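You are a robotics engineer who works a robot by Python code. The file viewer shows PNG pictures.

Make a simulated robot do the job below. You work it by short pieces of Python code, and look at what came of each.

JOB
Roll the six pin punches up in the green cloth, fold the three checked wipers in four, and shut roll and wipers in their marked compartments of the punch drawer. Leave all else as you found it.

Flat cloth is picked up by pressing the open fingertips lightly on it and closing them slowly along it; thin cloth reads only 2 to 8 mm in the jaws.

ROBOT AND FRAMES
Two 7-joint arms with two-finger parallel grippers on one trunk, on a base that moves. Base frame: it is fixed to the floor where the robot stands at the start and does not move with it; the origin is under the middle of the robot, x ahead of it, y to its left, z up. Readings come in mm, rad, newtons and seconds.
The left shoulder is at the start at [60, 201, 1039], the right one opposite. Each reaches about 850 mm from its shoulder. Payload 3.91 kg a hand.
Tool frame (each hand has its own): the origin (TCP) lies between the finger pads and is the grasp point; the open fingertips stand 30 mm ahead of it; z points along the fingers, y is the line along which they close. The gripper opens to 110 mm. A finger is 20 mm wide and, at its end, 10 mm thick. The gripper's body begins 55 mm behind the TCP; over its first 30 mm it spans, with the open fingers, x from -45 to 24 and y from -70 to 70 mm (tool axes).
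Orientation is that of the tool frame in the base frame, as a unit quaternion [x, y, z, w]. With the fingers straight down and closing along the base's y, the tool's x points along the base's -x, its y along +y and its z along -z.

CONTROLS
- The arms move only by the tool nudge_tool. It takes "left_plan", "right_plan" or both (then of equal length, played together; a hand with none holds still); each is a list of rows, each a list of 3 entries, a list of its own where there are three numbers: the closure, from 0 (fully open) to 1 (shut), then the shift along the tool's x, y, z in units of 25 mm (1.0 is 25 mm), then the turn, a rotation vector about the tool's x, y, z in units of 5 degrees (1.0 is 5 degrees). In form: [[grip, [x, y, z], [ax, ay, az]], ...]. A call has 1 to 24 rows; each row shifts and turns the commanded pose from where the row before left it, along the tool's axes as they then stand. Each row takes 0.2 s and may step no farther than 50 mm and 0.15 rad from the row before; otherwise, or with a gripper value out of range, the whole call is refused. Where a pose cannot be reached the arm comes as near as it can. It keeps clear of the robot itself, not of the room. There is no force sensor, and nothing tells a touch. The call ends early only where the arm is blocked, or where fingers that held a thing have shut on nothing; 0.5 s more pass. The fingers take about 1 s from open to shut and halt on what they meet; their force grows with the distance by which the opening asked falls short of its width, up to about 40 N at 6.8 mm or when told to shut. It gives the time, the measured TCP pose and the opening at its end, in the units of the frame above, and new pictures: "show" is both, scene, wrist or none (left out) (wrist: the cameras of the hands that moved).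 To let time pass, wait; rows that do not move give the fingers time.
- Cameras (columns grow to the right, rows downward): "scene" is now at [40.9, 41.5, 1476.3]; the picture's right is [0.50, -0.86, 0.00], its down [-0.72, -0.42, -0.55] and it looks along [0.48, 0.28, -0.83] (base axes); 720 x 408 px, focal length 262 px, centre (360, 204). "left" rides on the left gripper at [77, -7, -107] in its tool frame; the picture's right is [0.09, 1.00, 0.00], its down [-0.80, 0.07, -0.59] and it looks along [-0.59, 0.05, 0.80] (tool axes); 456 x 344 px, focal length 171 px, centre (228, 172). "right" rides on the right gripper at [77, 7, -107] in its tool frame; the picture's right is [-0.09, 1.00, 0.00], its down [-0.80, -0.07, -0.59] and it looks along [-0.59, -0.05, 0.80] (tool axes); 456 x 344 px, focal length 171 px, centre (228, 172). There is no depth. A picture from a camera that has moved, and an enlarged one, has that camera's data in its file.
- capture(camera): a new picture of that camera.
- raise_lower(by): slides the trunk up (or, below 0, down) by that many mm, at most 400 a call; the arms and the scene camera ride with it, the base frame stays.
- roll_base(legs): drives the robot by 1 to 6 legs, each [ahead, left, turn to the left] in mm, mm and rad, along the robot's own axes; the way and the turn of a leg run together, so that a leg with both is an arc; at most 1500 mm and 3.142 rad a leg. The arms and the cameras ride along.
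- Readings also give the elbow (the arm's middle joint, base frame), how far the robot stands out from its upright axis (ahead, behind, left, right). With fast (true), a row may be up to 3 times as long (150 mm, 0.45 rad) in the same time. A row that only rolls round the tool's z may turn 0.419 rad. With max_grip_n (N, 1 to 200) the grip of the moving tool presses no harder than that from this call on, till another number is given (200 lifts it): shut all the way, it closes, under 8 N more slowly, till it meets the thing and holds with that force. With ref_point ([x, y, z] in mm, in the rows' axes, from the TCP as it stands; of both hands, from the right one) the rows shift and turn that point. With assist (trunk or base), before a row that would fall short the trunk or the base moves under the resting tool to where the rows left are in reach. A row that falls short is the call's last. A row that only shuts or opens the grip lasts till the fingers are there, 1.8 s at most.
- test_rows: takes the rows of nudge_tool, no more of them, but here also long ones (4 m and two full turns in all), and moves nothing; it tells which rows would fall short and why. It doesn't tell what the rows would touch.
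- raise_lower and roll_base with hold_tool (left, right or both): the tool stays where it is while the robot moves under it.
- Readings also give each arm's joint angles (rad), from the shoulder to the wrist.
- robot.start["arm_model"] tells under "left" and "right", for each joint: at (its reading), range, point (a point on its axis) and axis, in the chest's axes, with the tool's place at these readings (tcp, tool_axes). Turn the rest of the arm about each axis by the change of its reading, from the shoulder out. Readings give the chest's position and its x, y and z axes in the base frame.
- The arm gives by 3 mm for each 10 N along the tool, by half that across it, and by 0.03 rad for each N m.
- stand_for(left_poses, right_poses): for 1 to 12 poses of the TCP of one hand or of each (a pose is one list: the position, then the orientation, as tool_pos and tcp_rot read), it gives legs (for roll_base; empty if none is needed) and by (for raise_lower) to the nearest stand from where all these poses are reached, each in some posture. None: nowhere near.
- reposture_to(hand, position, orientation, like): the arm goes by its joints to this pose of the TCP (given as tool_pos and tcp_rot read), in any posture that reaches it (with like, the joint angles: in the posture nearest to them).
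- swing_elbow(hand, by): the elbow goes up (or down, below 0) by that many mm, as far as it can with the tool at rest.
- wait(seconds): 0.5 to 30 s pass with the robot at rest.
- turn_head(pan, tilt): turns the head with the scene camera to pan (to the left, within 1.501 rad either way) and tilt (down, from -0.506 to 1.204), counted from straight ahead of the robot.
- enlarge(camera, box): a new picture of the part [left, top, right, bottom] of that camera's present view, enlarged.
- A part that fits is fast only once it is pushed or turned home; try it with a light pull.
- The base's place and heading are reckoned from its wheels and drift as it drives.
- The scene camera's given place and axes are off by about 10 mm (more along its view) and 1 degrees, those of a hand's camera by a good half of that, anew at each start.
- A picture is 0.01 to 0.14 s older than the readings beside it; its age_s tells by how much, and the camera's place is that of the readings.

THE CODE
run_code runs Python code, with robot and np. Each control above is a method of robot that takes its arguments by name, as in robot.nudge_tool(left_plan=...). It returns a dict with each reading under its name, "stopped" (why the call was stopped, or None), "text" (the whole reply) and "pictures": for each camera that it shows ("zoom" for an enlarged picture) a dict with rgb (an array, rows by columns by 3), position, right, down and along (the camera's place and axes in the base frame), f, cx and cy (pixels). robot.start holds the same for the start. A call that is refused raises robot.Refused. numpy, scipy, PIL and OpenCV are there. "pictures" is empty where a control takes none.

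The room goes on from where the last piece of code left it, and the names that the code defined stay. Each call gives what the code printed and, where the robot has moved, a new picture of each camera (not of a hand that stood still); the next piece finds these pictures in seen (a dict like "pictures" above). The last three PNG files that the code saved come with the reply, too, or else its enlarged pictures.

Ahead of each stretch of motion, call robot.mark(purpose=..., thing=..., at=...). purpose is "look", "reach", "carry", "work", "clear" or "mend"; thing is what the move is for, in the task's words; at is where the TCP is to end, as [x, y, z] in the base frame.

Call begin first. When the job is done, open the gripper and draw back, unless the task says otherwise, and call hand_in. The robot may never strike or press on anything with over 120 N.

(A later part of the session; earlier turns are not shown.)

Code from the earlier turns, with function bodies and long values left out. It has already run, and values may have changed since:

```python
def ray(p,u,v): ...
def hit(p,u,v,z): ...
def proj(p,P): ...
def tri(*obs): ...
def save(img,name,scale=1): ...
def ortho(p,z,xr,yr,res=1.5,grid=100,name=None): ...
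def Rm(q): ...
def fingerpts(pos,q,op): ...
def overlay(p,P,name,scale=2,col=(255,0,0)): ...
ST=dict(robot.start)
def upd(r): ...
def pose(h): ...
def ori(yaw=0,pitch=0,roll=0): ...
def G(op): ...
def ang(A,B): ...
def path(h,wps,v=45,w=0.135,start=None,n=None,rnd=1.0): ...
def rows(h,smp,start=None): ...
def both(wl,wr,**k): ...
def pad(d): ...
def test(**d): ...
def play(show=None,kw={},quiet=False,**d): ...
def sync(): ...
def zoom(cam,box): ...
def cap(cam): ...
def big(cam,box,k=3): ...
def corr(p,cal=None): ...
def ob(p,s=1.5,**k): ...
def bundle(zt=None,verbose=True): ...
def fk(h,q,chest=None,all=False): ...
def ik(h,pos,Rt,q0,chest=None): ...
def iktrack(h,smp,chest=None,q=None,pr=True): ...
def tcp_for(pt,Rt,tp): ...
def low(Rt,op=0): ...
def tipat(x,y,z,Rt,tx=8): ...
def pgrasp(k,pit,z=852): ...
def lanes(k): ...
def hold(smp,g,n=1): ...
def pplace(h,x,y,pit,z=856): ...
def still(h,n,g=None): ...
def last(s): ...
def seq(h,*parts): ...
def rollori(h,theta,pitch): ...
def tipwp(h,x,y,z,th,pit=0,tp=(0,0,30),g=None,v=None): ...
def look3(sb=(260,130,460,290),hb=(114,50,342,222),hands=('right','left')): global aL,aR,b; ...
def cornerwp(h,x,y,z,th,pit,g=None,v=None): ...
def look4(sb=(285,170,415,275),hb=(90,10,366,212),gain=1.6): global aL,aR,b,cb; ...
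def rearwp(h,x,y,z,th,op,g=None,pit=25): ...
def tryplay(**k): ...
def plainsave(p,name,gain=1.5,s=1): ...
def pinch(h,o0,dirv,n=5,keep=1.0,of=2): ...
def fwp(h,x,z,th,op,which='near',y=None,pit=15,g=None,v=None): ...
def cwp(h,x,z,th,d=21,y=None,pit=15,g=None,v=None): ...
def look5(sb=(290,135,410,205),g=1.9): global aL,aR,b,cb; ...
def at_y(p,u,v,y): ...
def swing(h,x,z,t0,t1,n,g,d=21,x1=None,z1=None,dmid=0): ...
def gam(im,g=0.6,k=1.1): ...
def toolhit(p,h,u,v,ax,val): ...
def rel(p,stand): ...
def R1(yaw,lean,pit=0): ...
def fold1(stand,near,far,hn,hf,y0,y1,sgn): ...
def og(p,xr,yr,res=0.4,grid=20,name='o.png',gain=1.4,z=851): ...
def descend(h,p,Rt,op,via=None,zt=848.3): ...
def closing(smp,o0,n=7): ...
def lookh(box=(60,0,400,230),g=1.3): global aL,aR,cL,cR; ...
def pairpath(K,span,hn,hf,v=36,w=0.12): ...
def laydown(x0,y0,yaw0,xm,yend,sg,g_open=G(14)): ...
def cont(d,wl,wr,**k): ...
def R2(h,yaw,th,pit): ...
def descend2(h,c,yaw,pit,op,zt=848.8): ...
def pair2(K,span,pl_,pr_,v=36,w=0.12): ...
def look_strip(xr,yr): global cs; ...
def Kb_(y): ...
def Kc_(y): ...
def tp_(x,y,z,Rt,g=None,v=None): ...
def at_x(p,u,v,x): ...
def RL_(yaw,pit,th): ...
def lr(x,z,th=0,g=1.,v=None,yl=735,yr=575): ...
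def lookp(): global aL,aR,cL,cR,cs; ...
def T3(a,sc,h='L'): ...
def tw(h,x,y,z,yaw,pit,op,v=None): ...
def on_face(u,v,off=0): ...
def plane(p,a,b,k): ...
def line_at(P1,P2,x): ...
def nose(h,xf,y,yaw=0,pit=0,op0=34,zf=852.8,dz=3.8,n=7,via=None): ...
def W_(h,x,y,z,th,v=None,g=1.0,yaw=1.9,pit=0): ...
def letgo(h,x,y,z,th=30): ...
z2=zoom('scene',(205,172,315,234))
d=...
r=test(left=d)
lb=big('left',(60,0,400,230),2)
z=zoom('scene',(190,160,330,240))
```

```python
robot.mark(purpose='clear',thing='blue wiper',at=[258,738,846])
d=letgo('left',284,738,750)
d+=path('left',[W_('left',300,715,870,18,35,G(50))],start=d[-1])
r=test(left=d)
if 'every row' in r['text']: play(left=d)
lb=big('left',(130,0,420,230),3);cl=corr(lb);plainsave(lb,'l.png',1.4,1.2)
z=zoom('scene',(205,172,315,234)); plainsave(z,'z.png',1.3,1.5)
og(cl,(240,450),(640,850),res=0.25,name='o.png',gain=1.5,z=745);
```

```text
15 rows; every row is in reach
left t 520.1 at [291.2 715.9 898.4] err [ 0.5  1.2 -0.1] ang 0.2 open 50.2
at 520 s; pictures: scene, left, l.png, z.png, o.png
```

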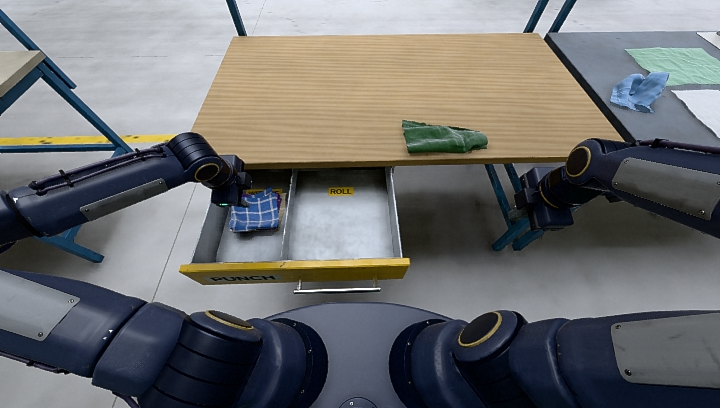

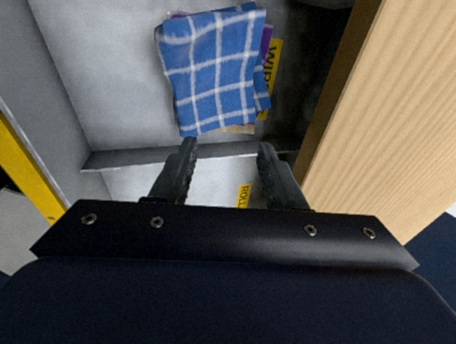

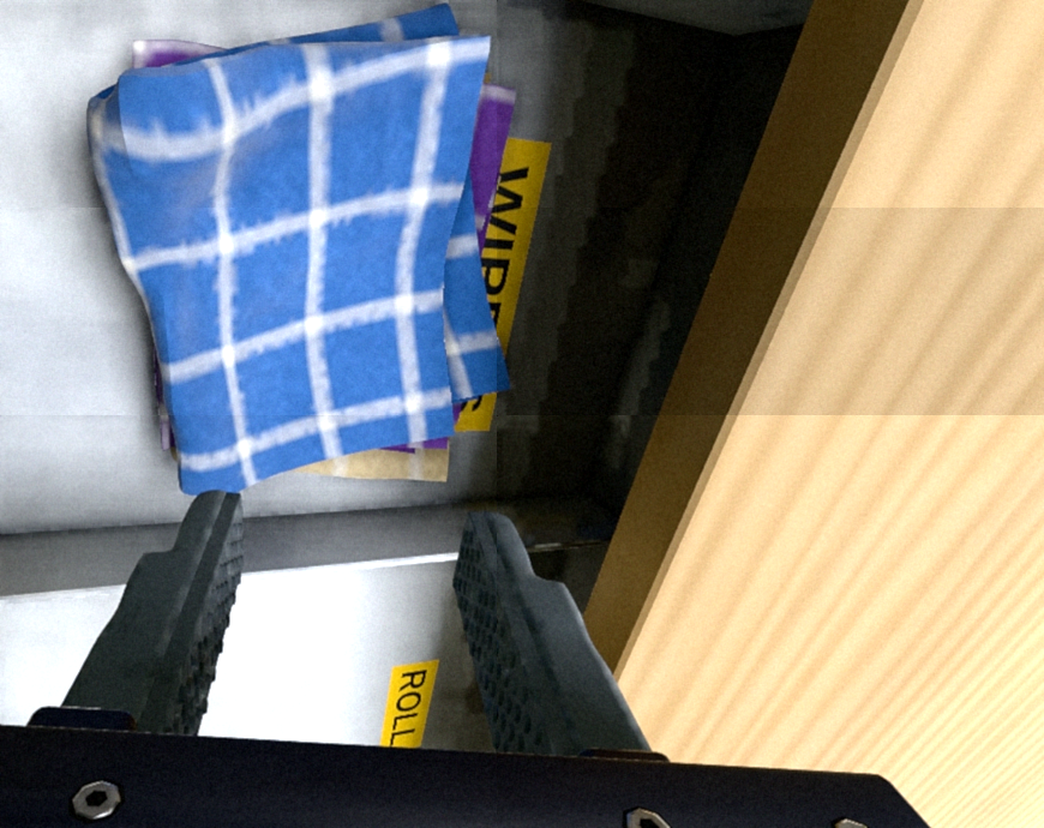

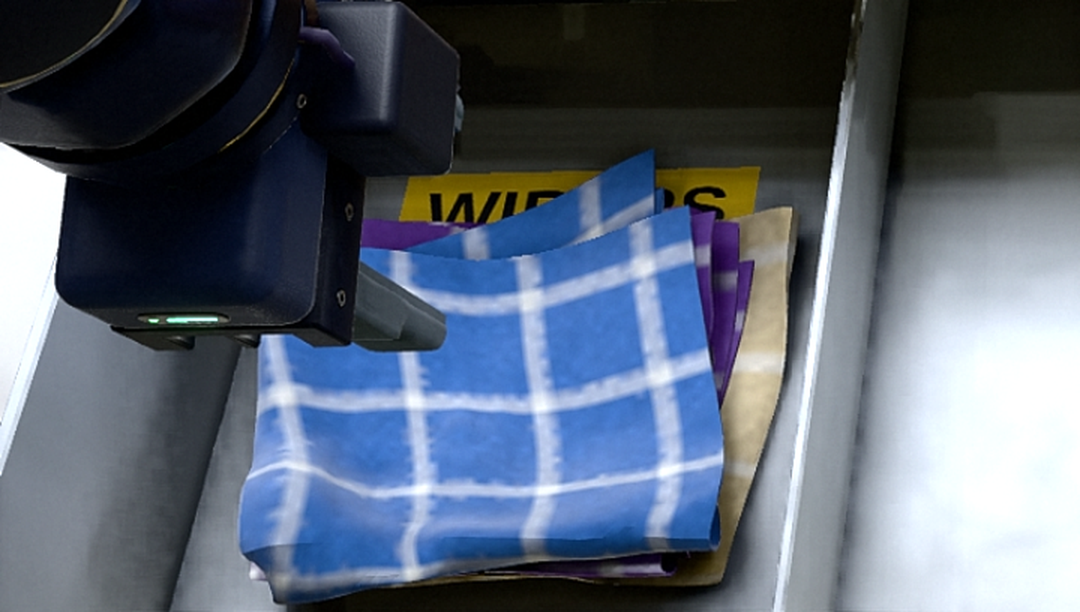

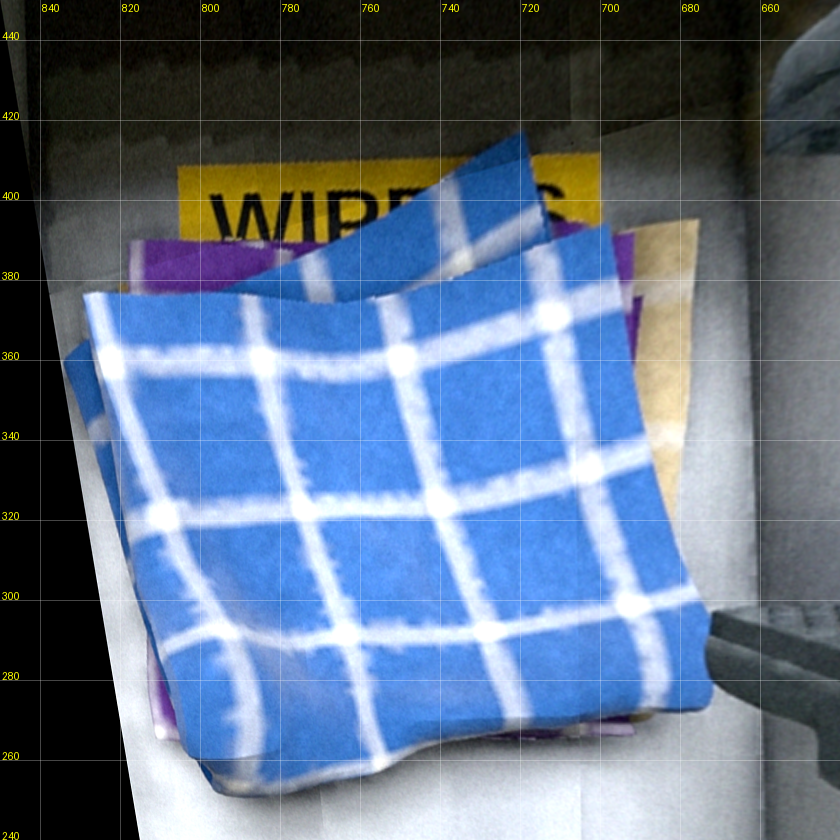

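```python
cz=corr(z)
for nm,a,b in[('top corner',(452,432),(688,207)),('far corner',(510,388),(654,149)),('ridge',(120,75),(243,548)),('near right',(183,490),(716,548))]:
    print(nm,tri((cl,a[0]/1.2,a[1]/1.2),(cz,b[0]/1.5,b[1]/1.5)))
robot.mark(purpose='reach',thing='roll of pin punches',at=[505,258,882])
r=upd(robot.roll_base(legs=[[0,-110,0]]));sync();print(r['stopped'],ST['robot x, y, heading'])
sb=big('scene',(200,100,500,280),4);cs=corr(sb);plainsave(sb,'s.png',1.25,1.1)
og(cs,(420,640),(0,320),res=0.3,name='o.png',gain=1.5,z=858);
RLr=R2('left',0,0,14);RRr=R2('right',0,0,6)
d=both([tp_(400,450,930,R2('left',0,8,8),G(80)),tp_(500,268,925,RLr,G(100))],[tp_(380,20,945,R2('right',0,6,3),G(60)),tp_(512,45,925,RRr,G(90))],v=42)
r=test(**d)
```

```text
top corner (array([398.4, 696. , 735.1]), [0.0, 0.0])
far corner (array([428.5, 714.9, 727.3]), [0.4, 0.4])
ridge (array([261.4, 802.2, 751.9]), [0.6, 0.6])
near right (array([274.4, 667.3, 728.7]), [0.5, 0.5])
None [-150.5, 311.1, -0.006]
11 rows; every row is in reach
at 522 s; pictures: scene, right, left, s.png, o.png
```

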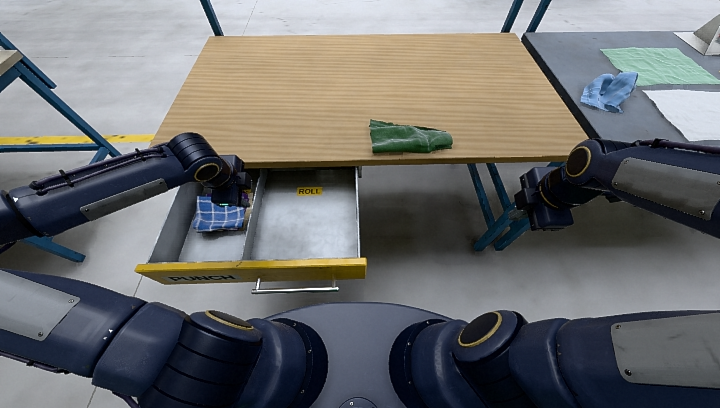

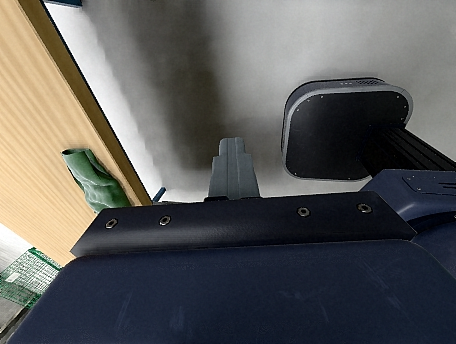

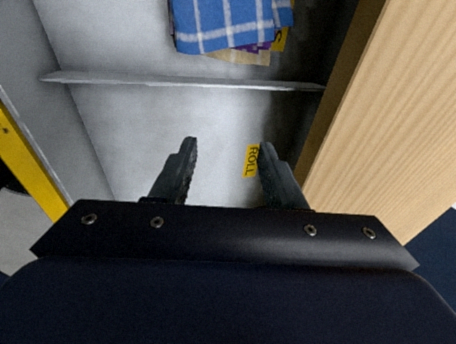

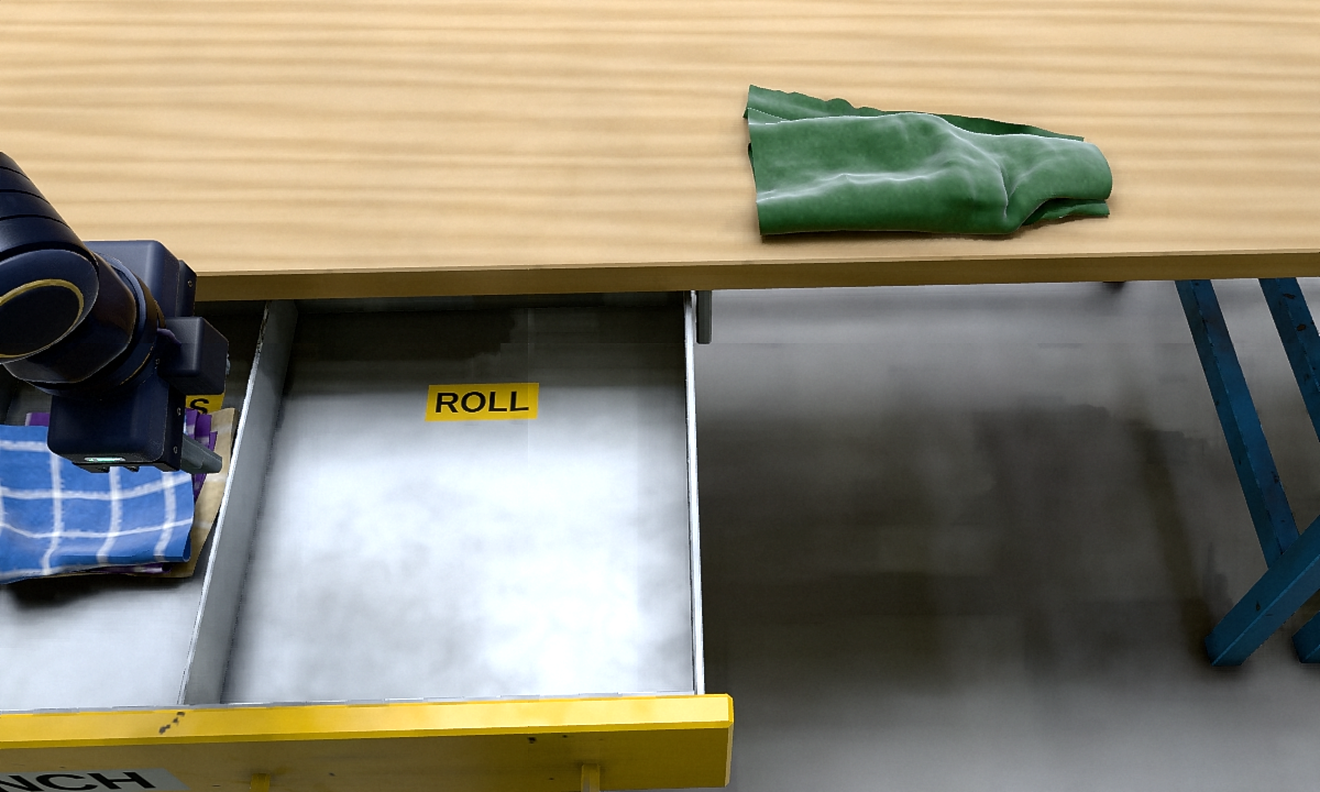

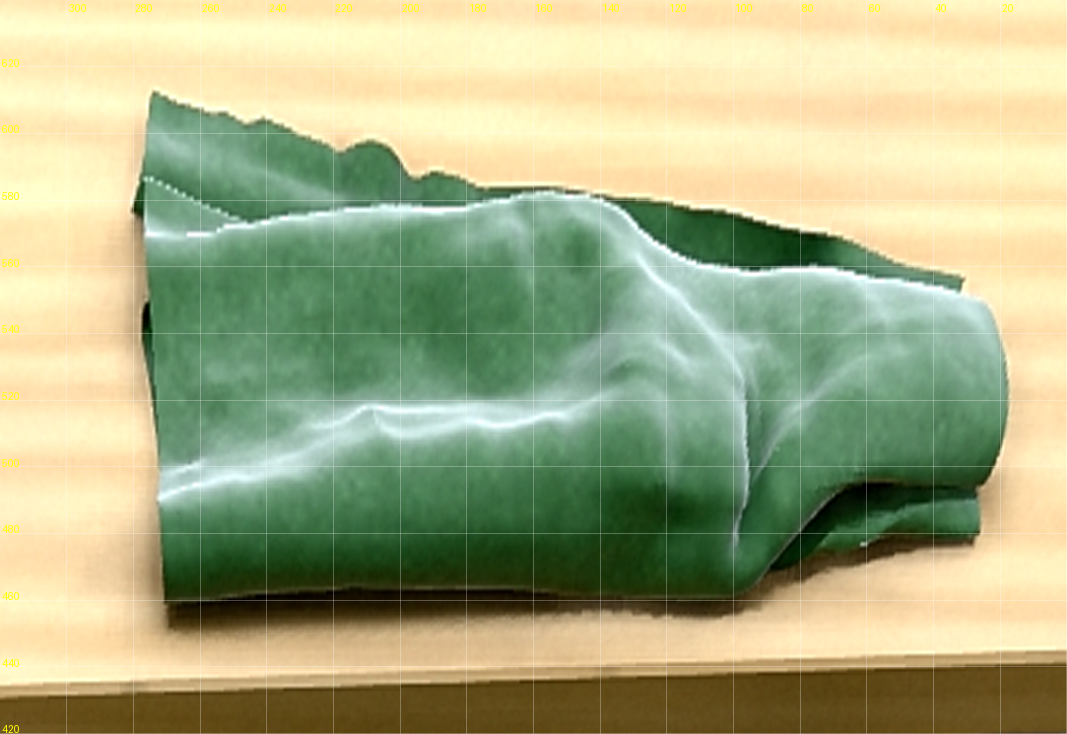

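```python
robot.mark(purpose='reach',thing='roll of pin punches',at=[505,258,882])
d=both([tp_(400,450,930,R2('left',0,8,8),G(80)),tp_(500,285,912,RLr,G(100))],[tp_(380,10,945,R2('right',0,6,3),G(60)),tp_(512,22,912,R2('right',0,0,10),G(90))],v=42)
r=test(**d)
if 'every row' in r['text']: play(**d)
aL=big('left',(130,40,350,220),4);aR=big('right',(120,40,340,220),4);cL=corr(aL);cR=corr(aR)
plainsave(aL,'l.png',1.7,1.3);plainsave(aR,'r.png',1.4,1.3)
print(ST['left_joint angles'],ST['right_joint angles'])
```

```text
11 rows; every row is in reach
left t 525.2 at [499.4 291.3 941.5] err [-0.6 -1.   0.4] ang 0.4 open 100.2
right t 525.2 at [511.8  16.6 941.1] err [-0.2 -0.2 -0.4] ang 0.2 open 90.2
[-0.051, 1.382, 1.155, 0.621, -1.213, 1.552, -0.956] [0.278, 1.091, 0.515, 0.585, -0.632, 1.531, -1.567]
at 525 s; pictures: scene, right, left, l.png, r.png
```

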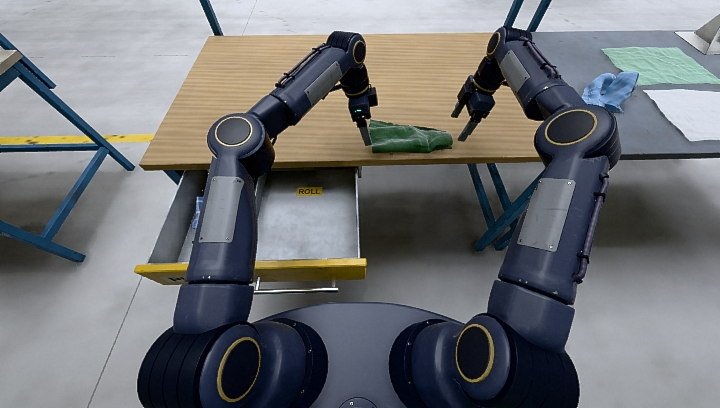

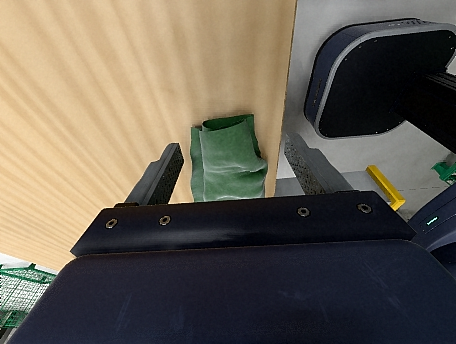

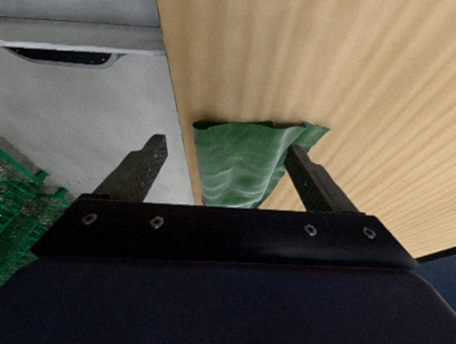

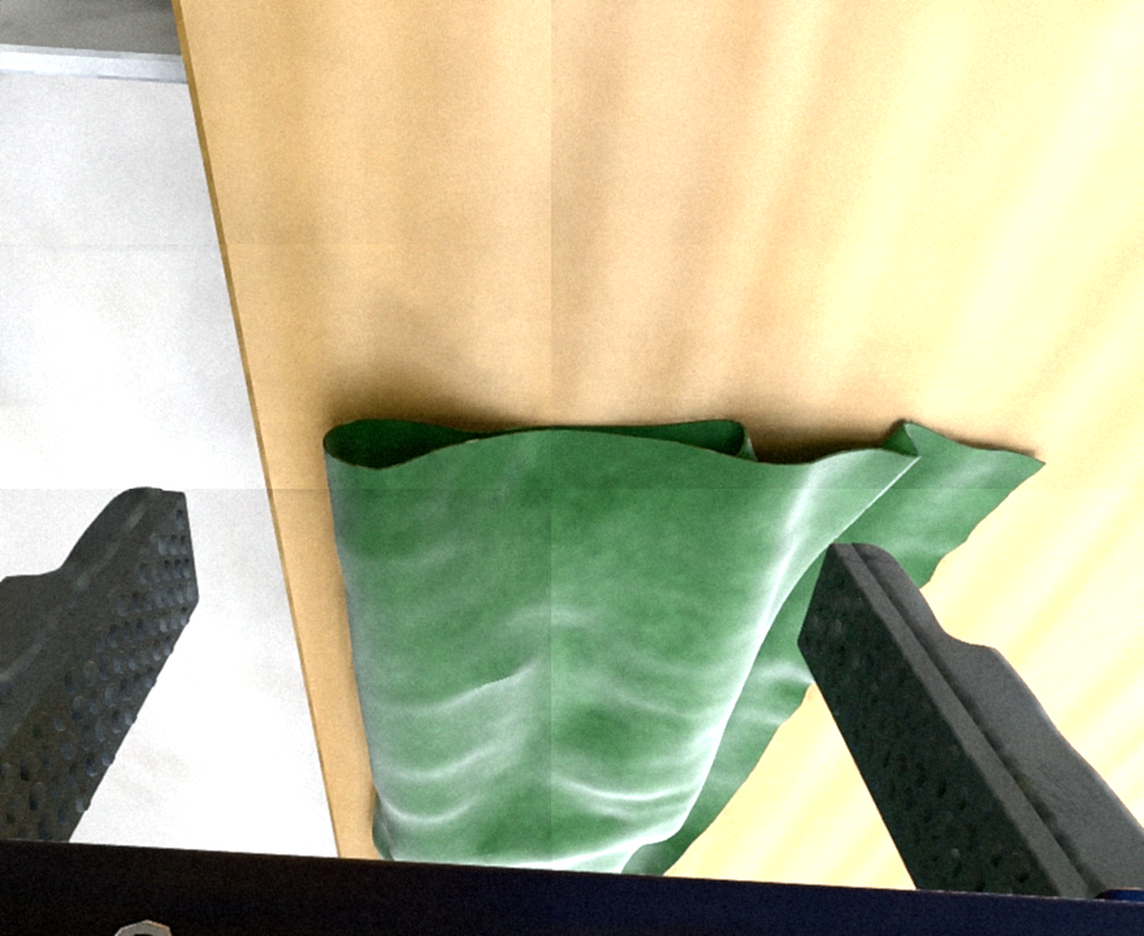

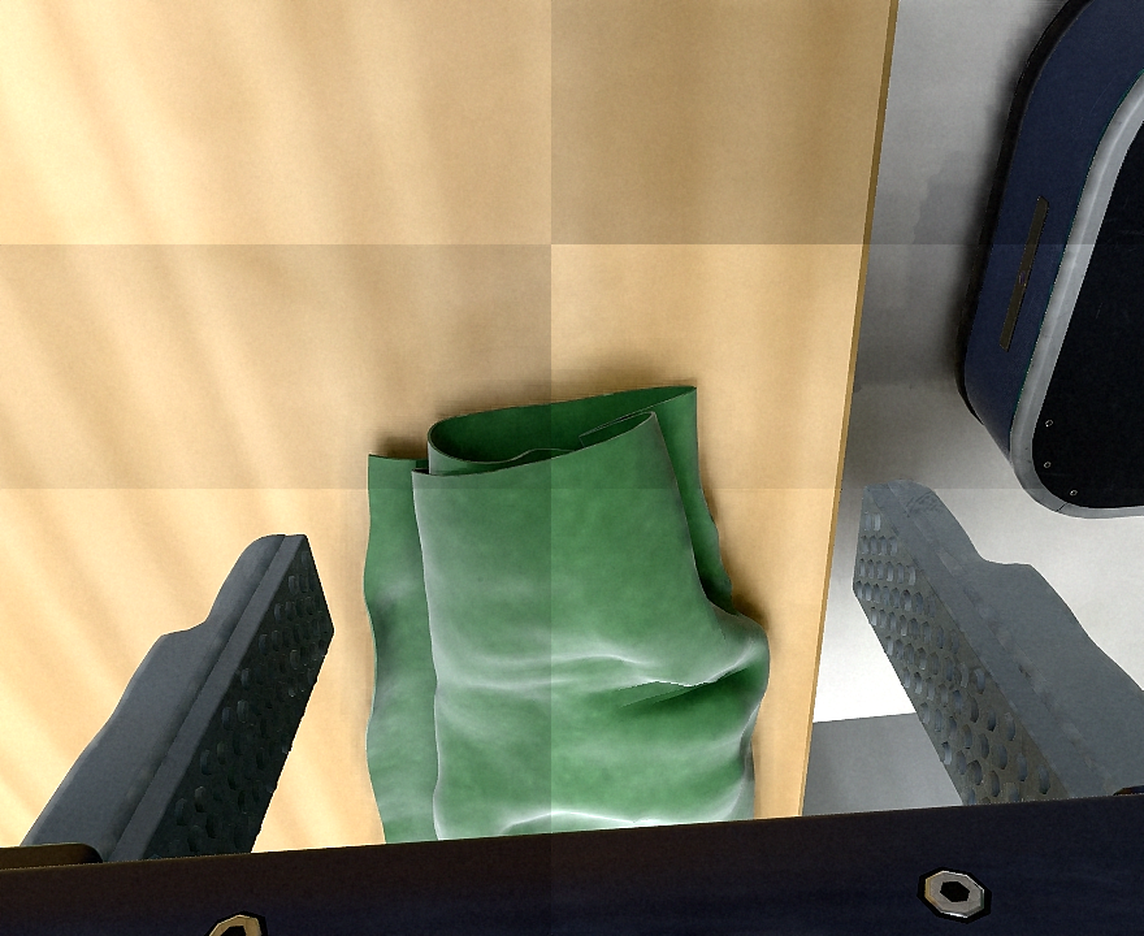

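```python
p0s=dict(robot.start['pictures']['scene']);p0s['cam']='scene'
c0=corr(p0s)
og(c0,(420,1050),(-250,500),res=0.8,grid=50,name='o.png',gain=1.3,z=851);
import glob,os
print(sorted([(round(os.path.getmtime(f)),f) for f in glob.glob('*.png')])[:60])
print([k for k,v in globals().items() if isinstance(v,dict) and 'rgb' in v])
```

```text
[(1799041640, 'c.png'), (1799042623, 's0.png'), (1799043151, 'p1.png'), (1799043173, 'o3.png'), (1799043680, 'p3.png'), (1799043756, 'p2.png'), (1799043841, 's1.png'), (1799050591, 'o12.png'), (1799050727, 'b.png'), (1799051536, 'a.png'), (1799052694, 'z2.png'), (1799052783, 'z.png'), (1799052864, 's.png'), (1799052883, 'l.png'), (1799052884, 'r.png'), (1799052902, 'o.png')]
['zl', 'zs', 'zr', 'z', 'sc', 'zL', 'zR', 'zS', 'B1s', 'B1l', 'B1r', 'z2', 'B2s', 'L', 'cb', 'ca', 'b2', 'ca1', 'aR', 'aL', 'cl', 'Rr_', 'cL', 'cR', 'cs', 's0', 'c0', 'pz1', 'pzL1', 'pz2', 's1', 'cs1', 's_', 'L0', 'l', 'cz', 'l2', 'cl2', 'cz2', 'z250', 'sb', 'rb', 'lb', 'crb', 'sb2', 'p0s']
at 525 s; pictures: o.png
```

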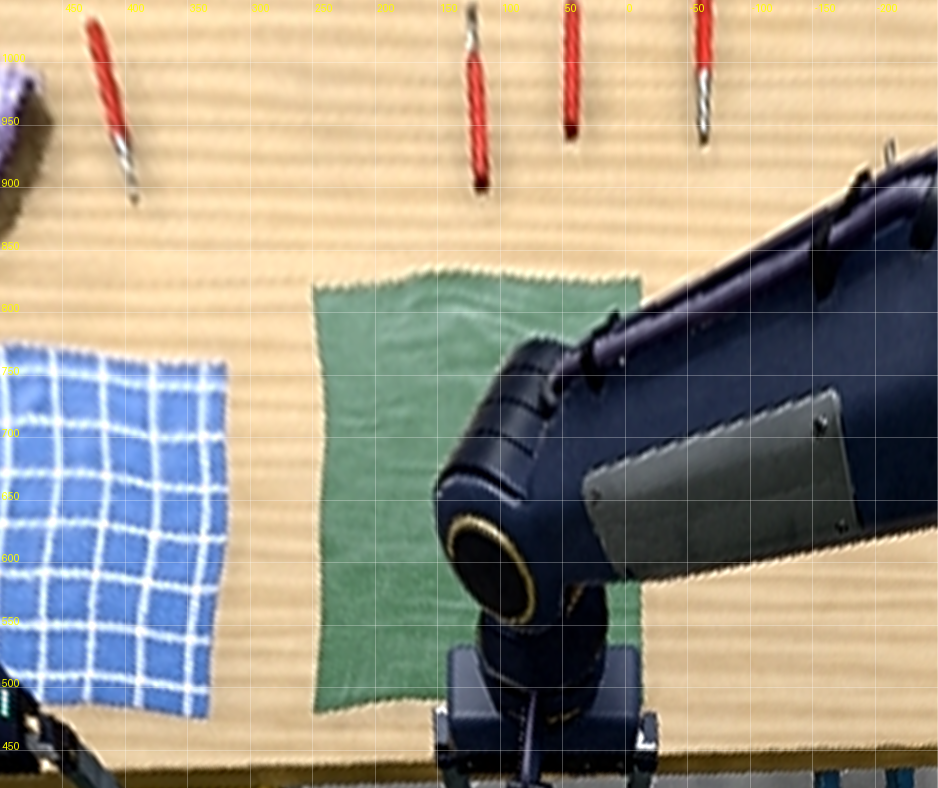

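```python
k=1.3
for nm,u,v,zz in[('near fold',324,443,862),('far fold',748,440,858),('Z top',918,456,862),('tail corner',1045,462,851),('edge',262,440,850),('near mid',372,830,860)]: print('L',nm,hit(cL,u/k,v/k,zz))
for nm,u,v,zz in[('near low',696,388,853),('near up',657,412,868),('pleat in',582,437,862),('far fold',428,440,862),('ridge',413,472,868),('tail corner',369,455,851),('bulge',768,660,860),('edge',845,400,850)]: print('R',nm,hit(cR,u/k,v/k,zz))
print(tri((cR,696/k,388/k),(cs,1108/1.1,215/1.1)),tri((cR,657/k,412/k),(cs,1110/1.1,197/1.1)),tri((cL,324/k,443/k),(cs,761/1.1,233/1.1)))
```

```text
L near fold [461.9 271.2 862. ]
L far fold [551.1 277.4 858. ]
L Z top [586.1 279.5 862. ]
L tail corner [621.3 273.3 851. ]
L edge [445.6 262.2 850. ]
L near mid [465.9 112.5 860. ]
R near low [487.2  24.5 853. ]
R near up [497.   20.8 868. ]
R pleat in [512.6  28.5 862. ]
R far fold [545.5  25.7 862. ]
R ridge [549.   29.5 868. ]
R tail corner [562.1  34.5 851. ]
R bulge [467.2 103.2 860. ]
R edge [453.5  32.5 850. ]
(array([486.5,  24.8, 851.3]), [0.8, 0.8]) (array([495.6,  24.5, 860. ]), [1.1, 1.1]) (array([461. , 269.7, 858.6]), [0.8, 0.8])
at 525 s; pictures: none, as the robot has not moved
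```

```python
robot.mark(purpose='reach',thing='roll of pin punches',at=[506,264,882])
wl=[tw('left',506,262,885,0,12,104,30),tw('left',506,257,860,0,12,104,14),tw('left',506,257,851.2,0,12,104,6)]
wr=[tw('right',516,40,885,0,6,84,30),tw('right',516,46,862,0,6,84,14),tw('right',516,46,853,0,6,84,6)]
d=both(wl,wr)
r=test(**d)
if 'every row' in r['text']:
    play(**d)
    c=dict(left=closing([d['left'][-1]],104,11)[1:],right=closing([d['right'][-1]],84,11)[1:])
    play(**c)
aL=big('left',(130,40,350,220),3);aR=big('right',(120,40,340,220),3);cL=corr(aL);cR=corr(aR)
save((np.hstack([aL['rgb']*1.7,aR['rgb']*1.4])).clip(0,255),'a.png',1.1)
z=zoom('scene',(350,100,480,173)); plainsave(z,'z.png',1.4,1.6)
```

```text
6 rows; every row is in reach
left t 526.7 at [505.4 262.9 883.4] err [-0.6 -0.3  0.8] ang 0.2 open 104.2
right t 526.7 at [515.7  42.7 884.1] err [-0.3 -0.2  0.2] ang 0.2 open 84.2
left t 537.8 at [505.7 262.8 884.3] err [-0.3 -0.4  1.7] ang 0.5 open 3.8
right t 537.8 at [516.   43.  884.2] err [0.  0.1 0.3] ang 0.1 open 4.0
at 538 s; pictures: scene, right, left, a.png, z.png
```

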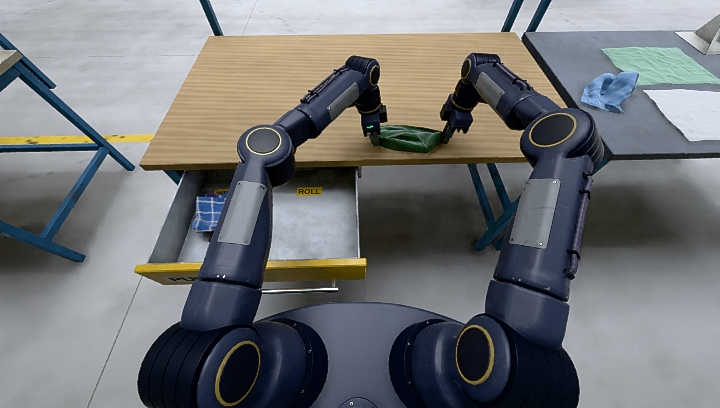

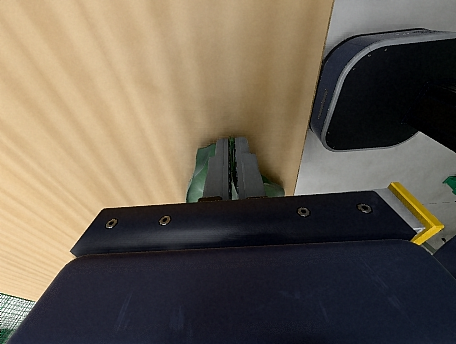

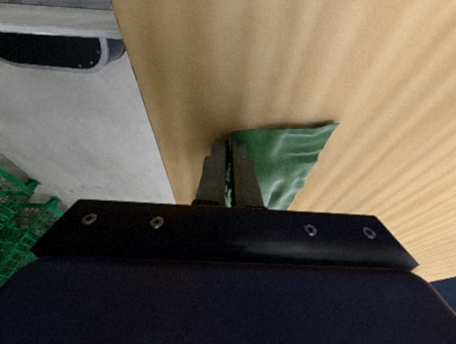

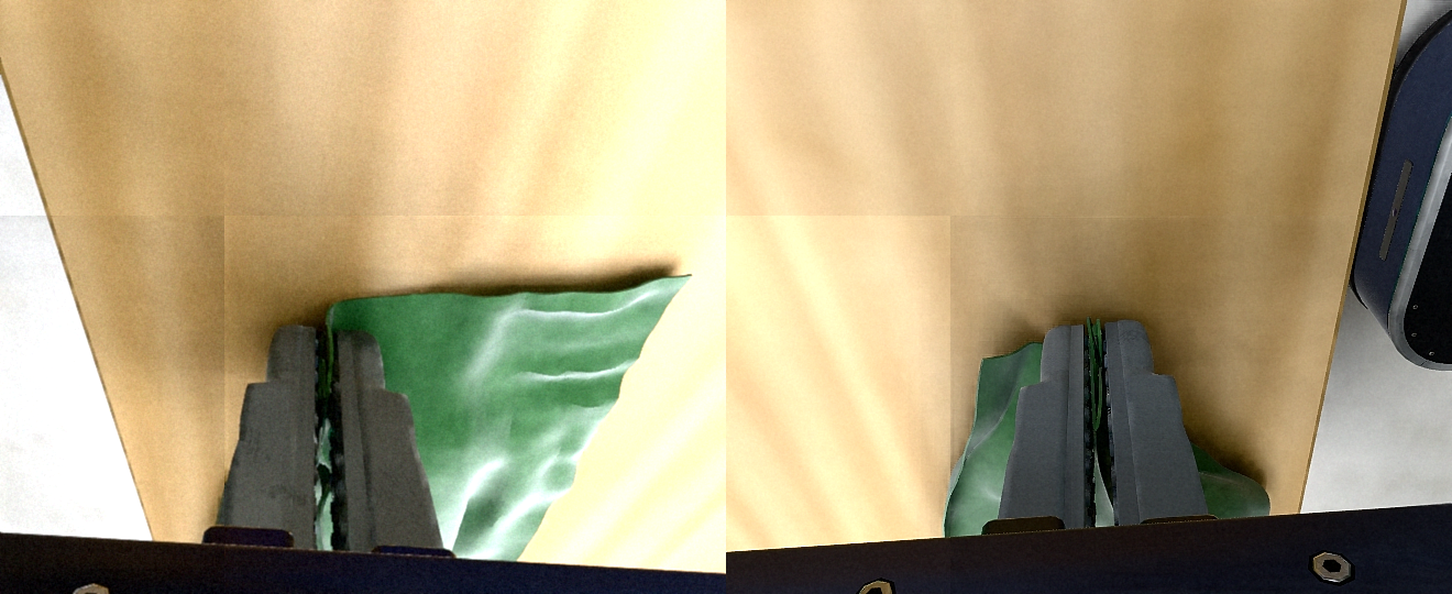

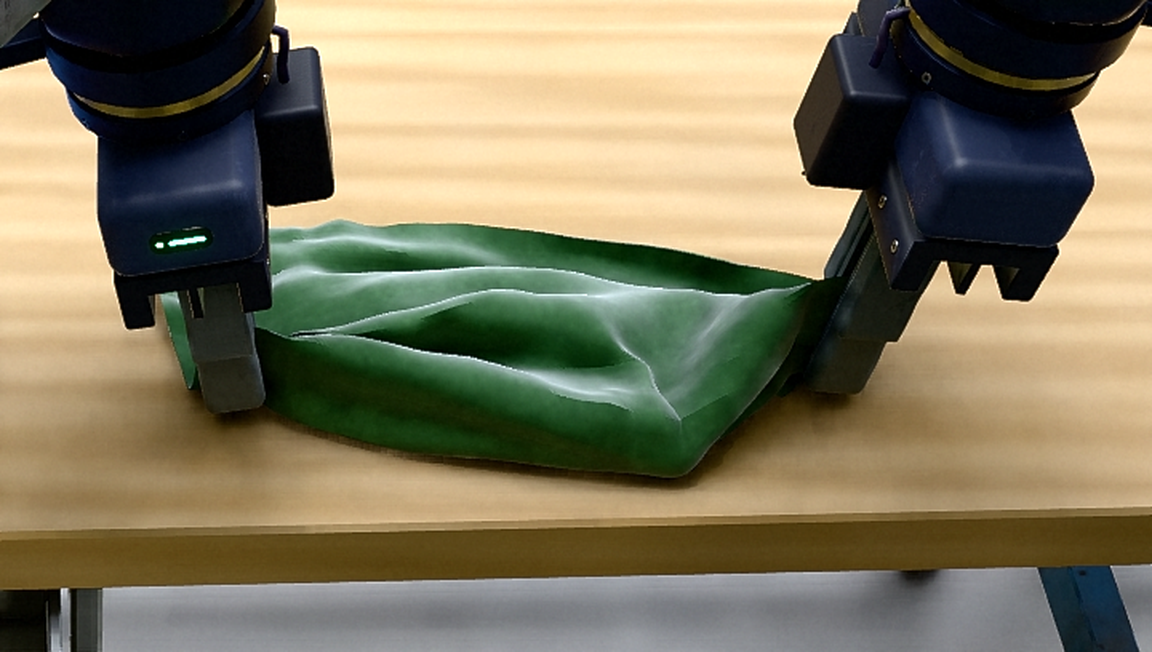

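```python
robot.mark(purpose='carry',thing='roll of pin punches',at=[330,590,760])
def RW(x,yc,z,half=101,th=0,pl=12,pr=6,v=None,g=1.0,yaw=0):
    c,s=np.cos(np.radians(yaw)),np.sin(np.radians(yaw))
    return tp_(x-s*half,yc+c*half,z,R2('left',yaw,th,pl),g,v),tp_(x+s*half,yc-c*half,z,R2('right',yaw,th,pr),g,v)
def RP(ws,**k): return both([w[0] for w in ws],[w[1] for w in ws],**k)
d=RP([RW(509,151.5,888,101,yaw=2,v=7)])
r=test(**d)
if 'every row' in r['text']: play(**d)
aL=big('left',(130,40,350,220),3);aR=big('right',(120,40,340,220),3);cL=corr(aL);cR=corr(aR)
save((np.hstack([aL['rgb']*1.7,aR['rgb']*1.4])).clip(0,255),'a.png',1.1)
z=zoom('scene',(350,95,480,168)); plainsave(z,'z.png',1.5,1.6)
```

```text
7 rows; every row is in reach
left t 539.7 at [505.3 256.9 917.4] err [ 0.  -1.8  0.1] ang 0.3 open 3.8
right t 539.7 at [512.5  47.1 916.5] err [-0.1 -0.3 -1.3] ang 0.3 open 3.8
at 540 s; pictures: scene, right, left, a.png, z.png
```

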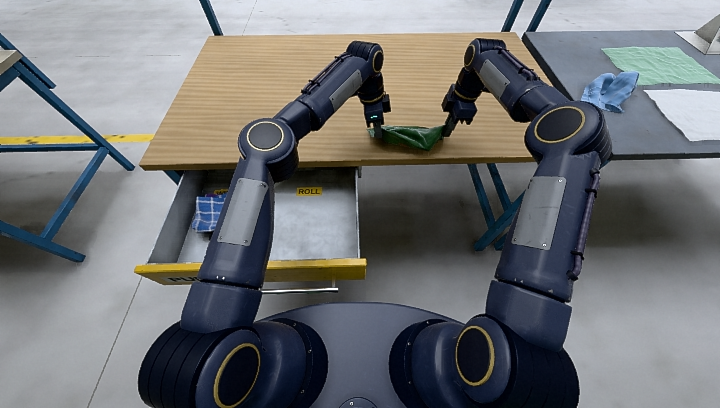

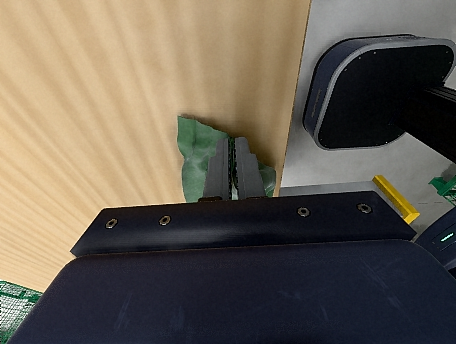

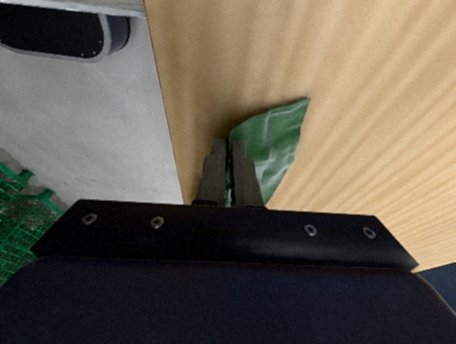

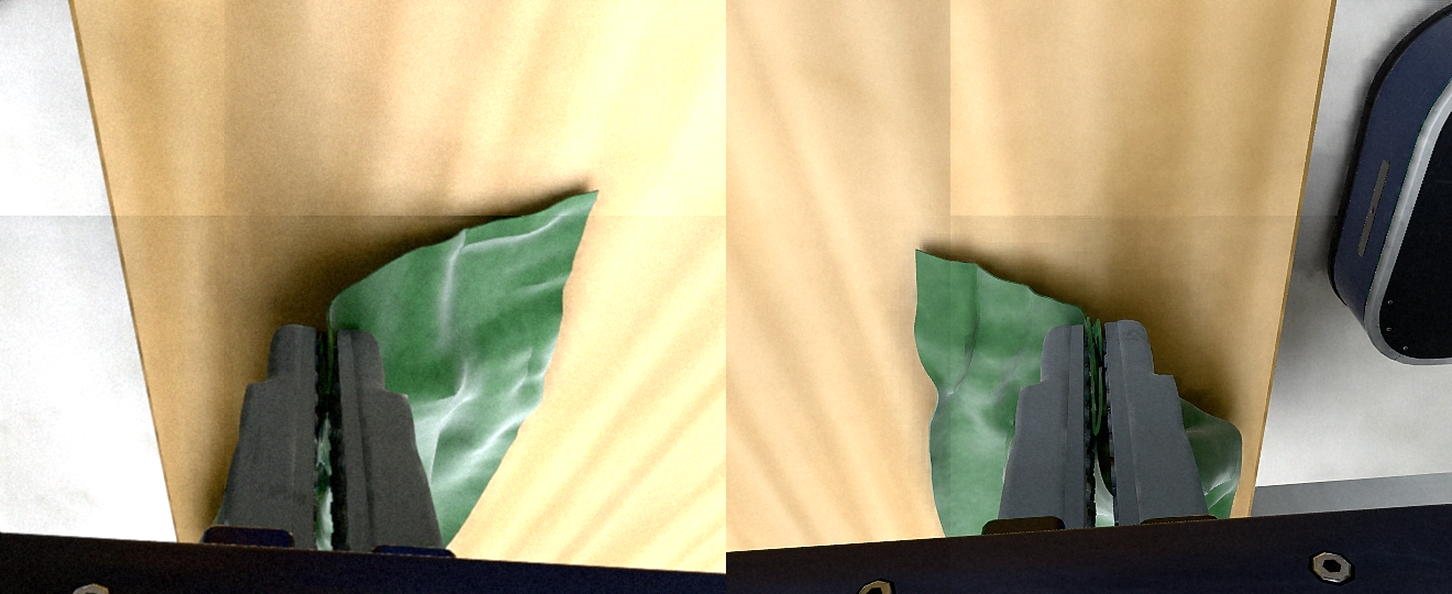

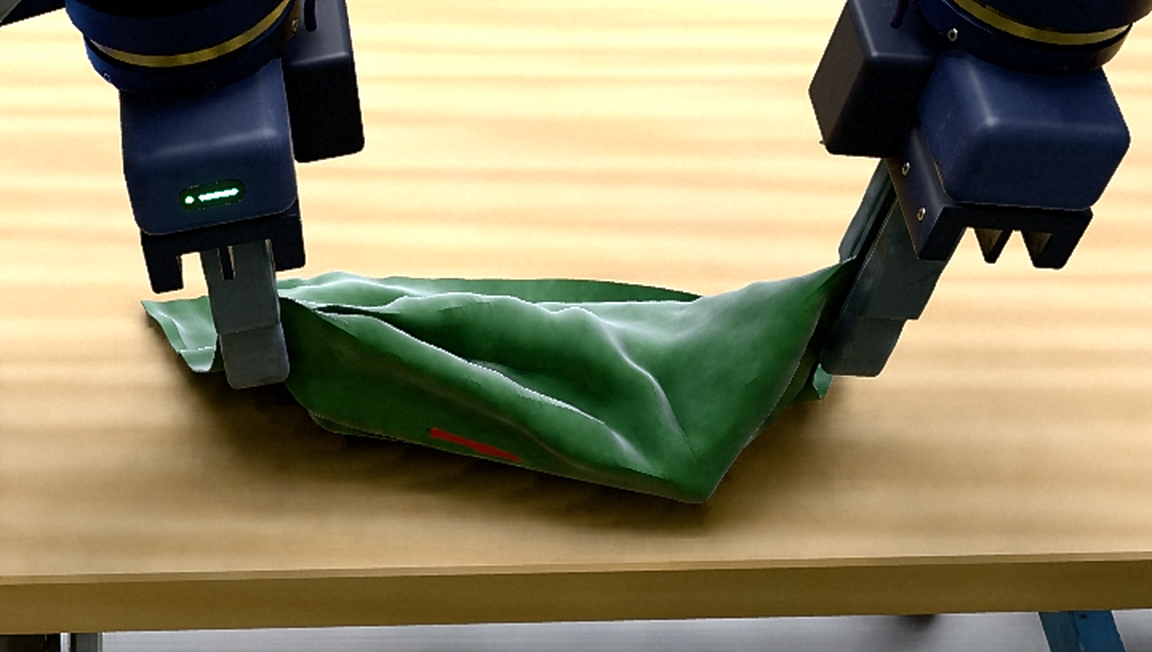

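```python
z=zoom('scene',(375,125,445,165)); plainsave(z,'z.png',2.0,1.6)
z3=zoom('right',(225,150,300,207)); plainsave(z3,'r.png',2.0,1.8)
z4=zoom('left',(170,130,300,228)); plainsave(z4,'l.png',2.2,1.8)
```

```text
at 540 s; pictures: z.png, r.png, l.png
```

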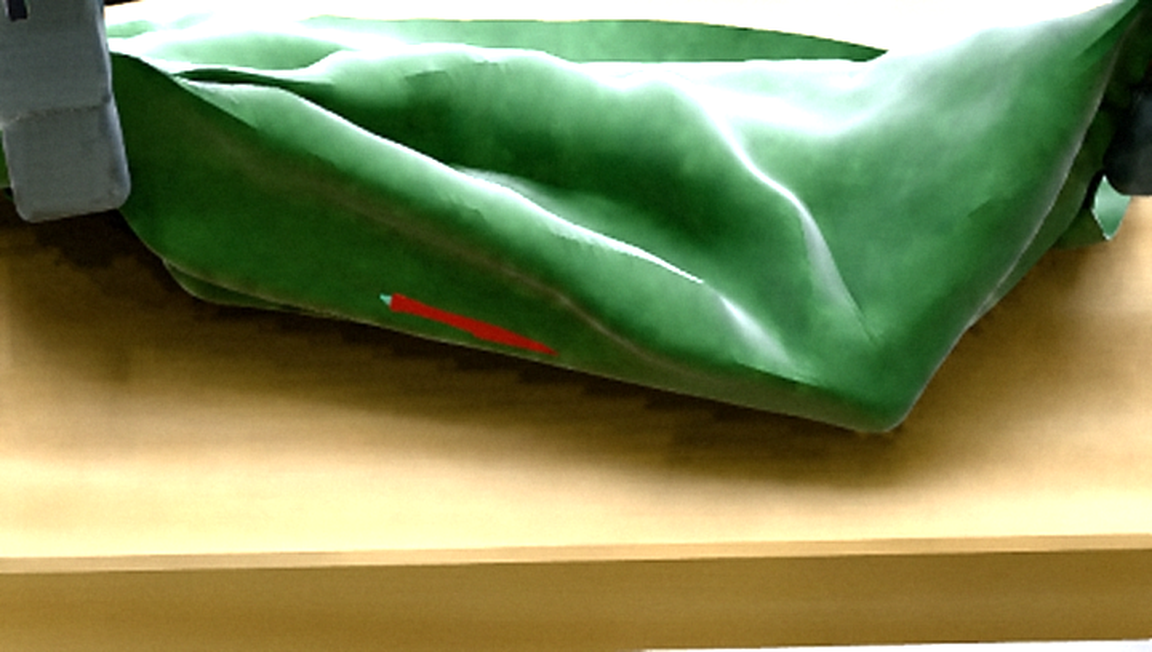

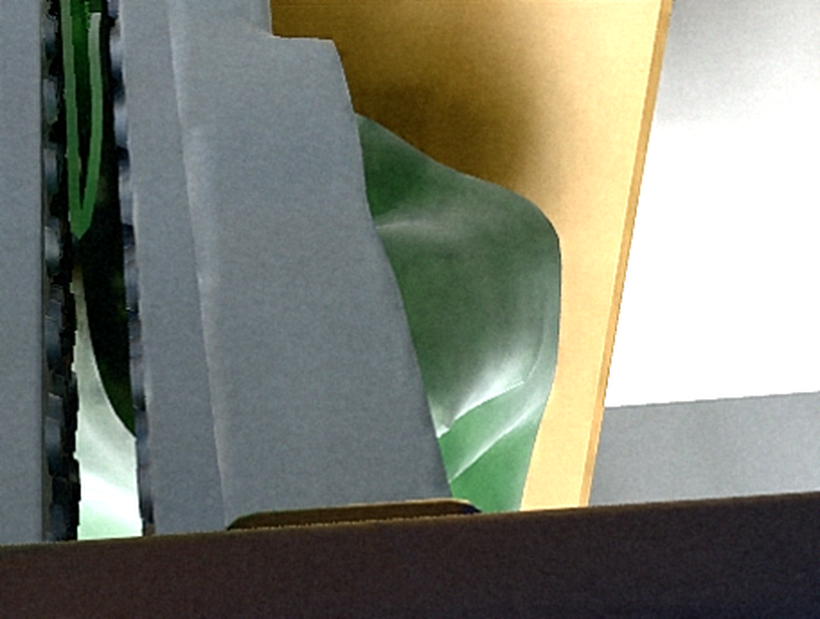

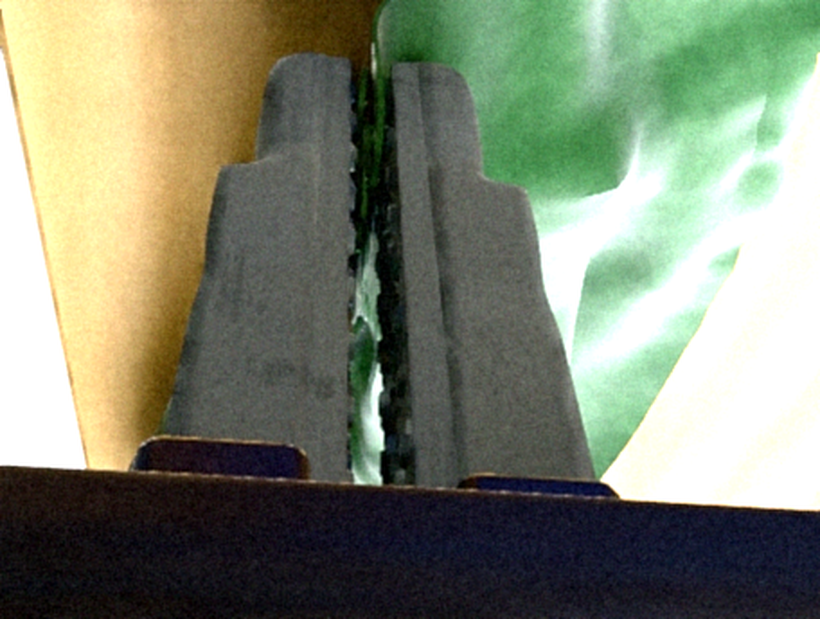

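```python
d=RP([RW(500,195,920,101,yaw=2,v=16),RW(478,360,930,101,yaw=2,pl=10,pr=6,v=26),RW(420,465,922,101,yaw=2,pl=8,pr=5,v=26),RW(300,482,872,101,yaw=2,th=-6,pl=6,pr=4,v=24),RW(222,480,818,101,yaw=2,th=-18,pl=6,pr=3,v=18)],rnd=2)
r=test(**d)
if 'every row' in r['text']: play(**d)
aL=big('left',(130,20,350,220),3);aR=big('right',(120,20,340,220),3);cL=corr(aL);cR=corr(aR)
save((np.hstack([aL['rgb']*1.7,aR['rgb']*1.4])).clip(0,255),'a.png',1.1)
z=zoom('scene',(220,160,400,262)); plainsave(z,'z.png',1.4,1.6)
print(ST['left_joint angles'],ST['right_joint angles'])
```

```text
27 rows; every row is in reach
left t 543.2 at [434.9 536.2 955. ] err [-0.5  0.2  0.7] ang 0.3 open 3.8
right t 543.2 at [442.9 328.1 953.8] err [-0.1  1.8 -0.7] ang 0.2 open 3.8
left t 547.1 at [227.9 583.5 846.2] err [ 0.3 -0.9 -0.2] ang 0.1 open 3.8
right t 547.1 at [234.3 377.3 845.9] err [-0.5 -0.5 -0.6] ang 0.2 open 3.8
[1.028, 1.025, 1.192, 1.861, -1.1, 1.48, -0.852] [-0.23, 1.093, 0.496, 1.552, -0.574, 1.105, -0.562]
at 548 s; pictures: scene, right, left, a.png, z.png
```

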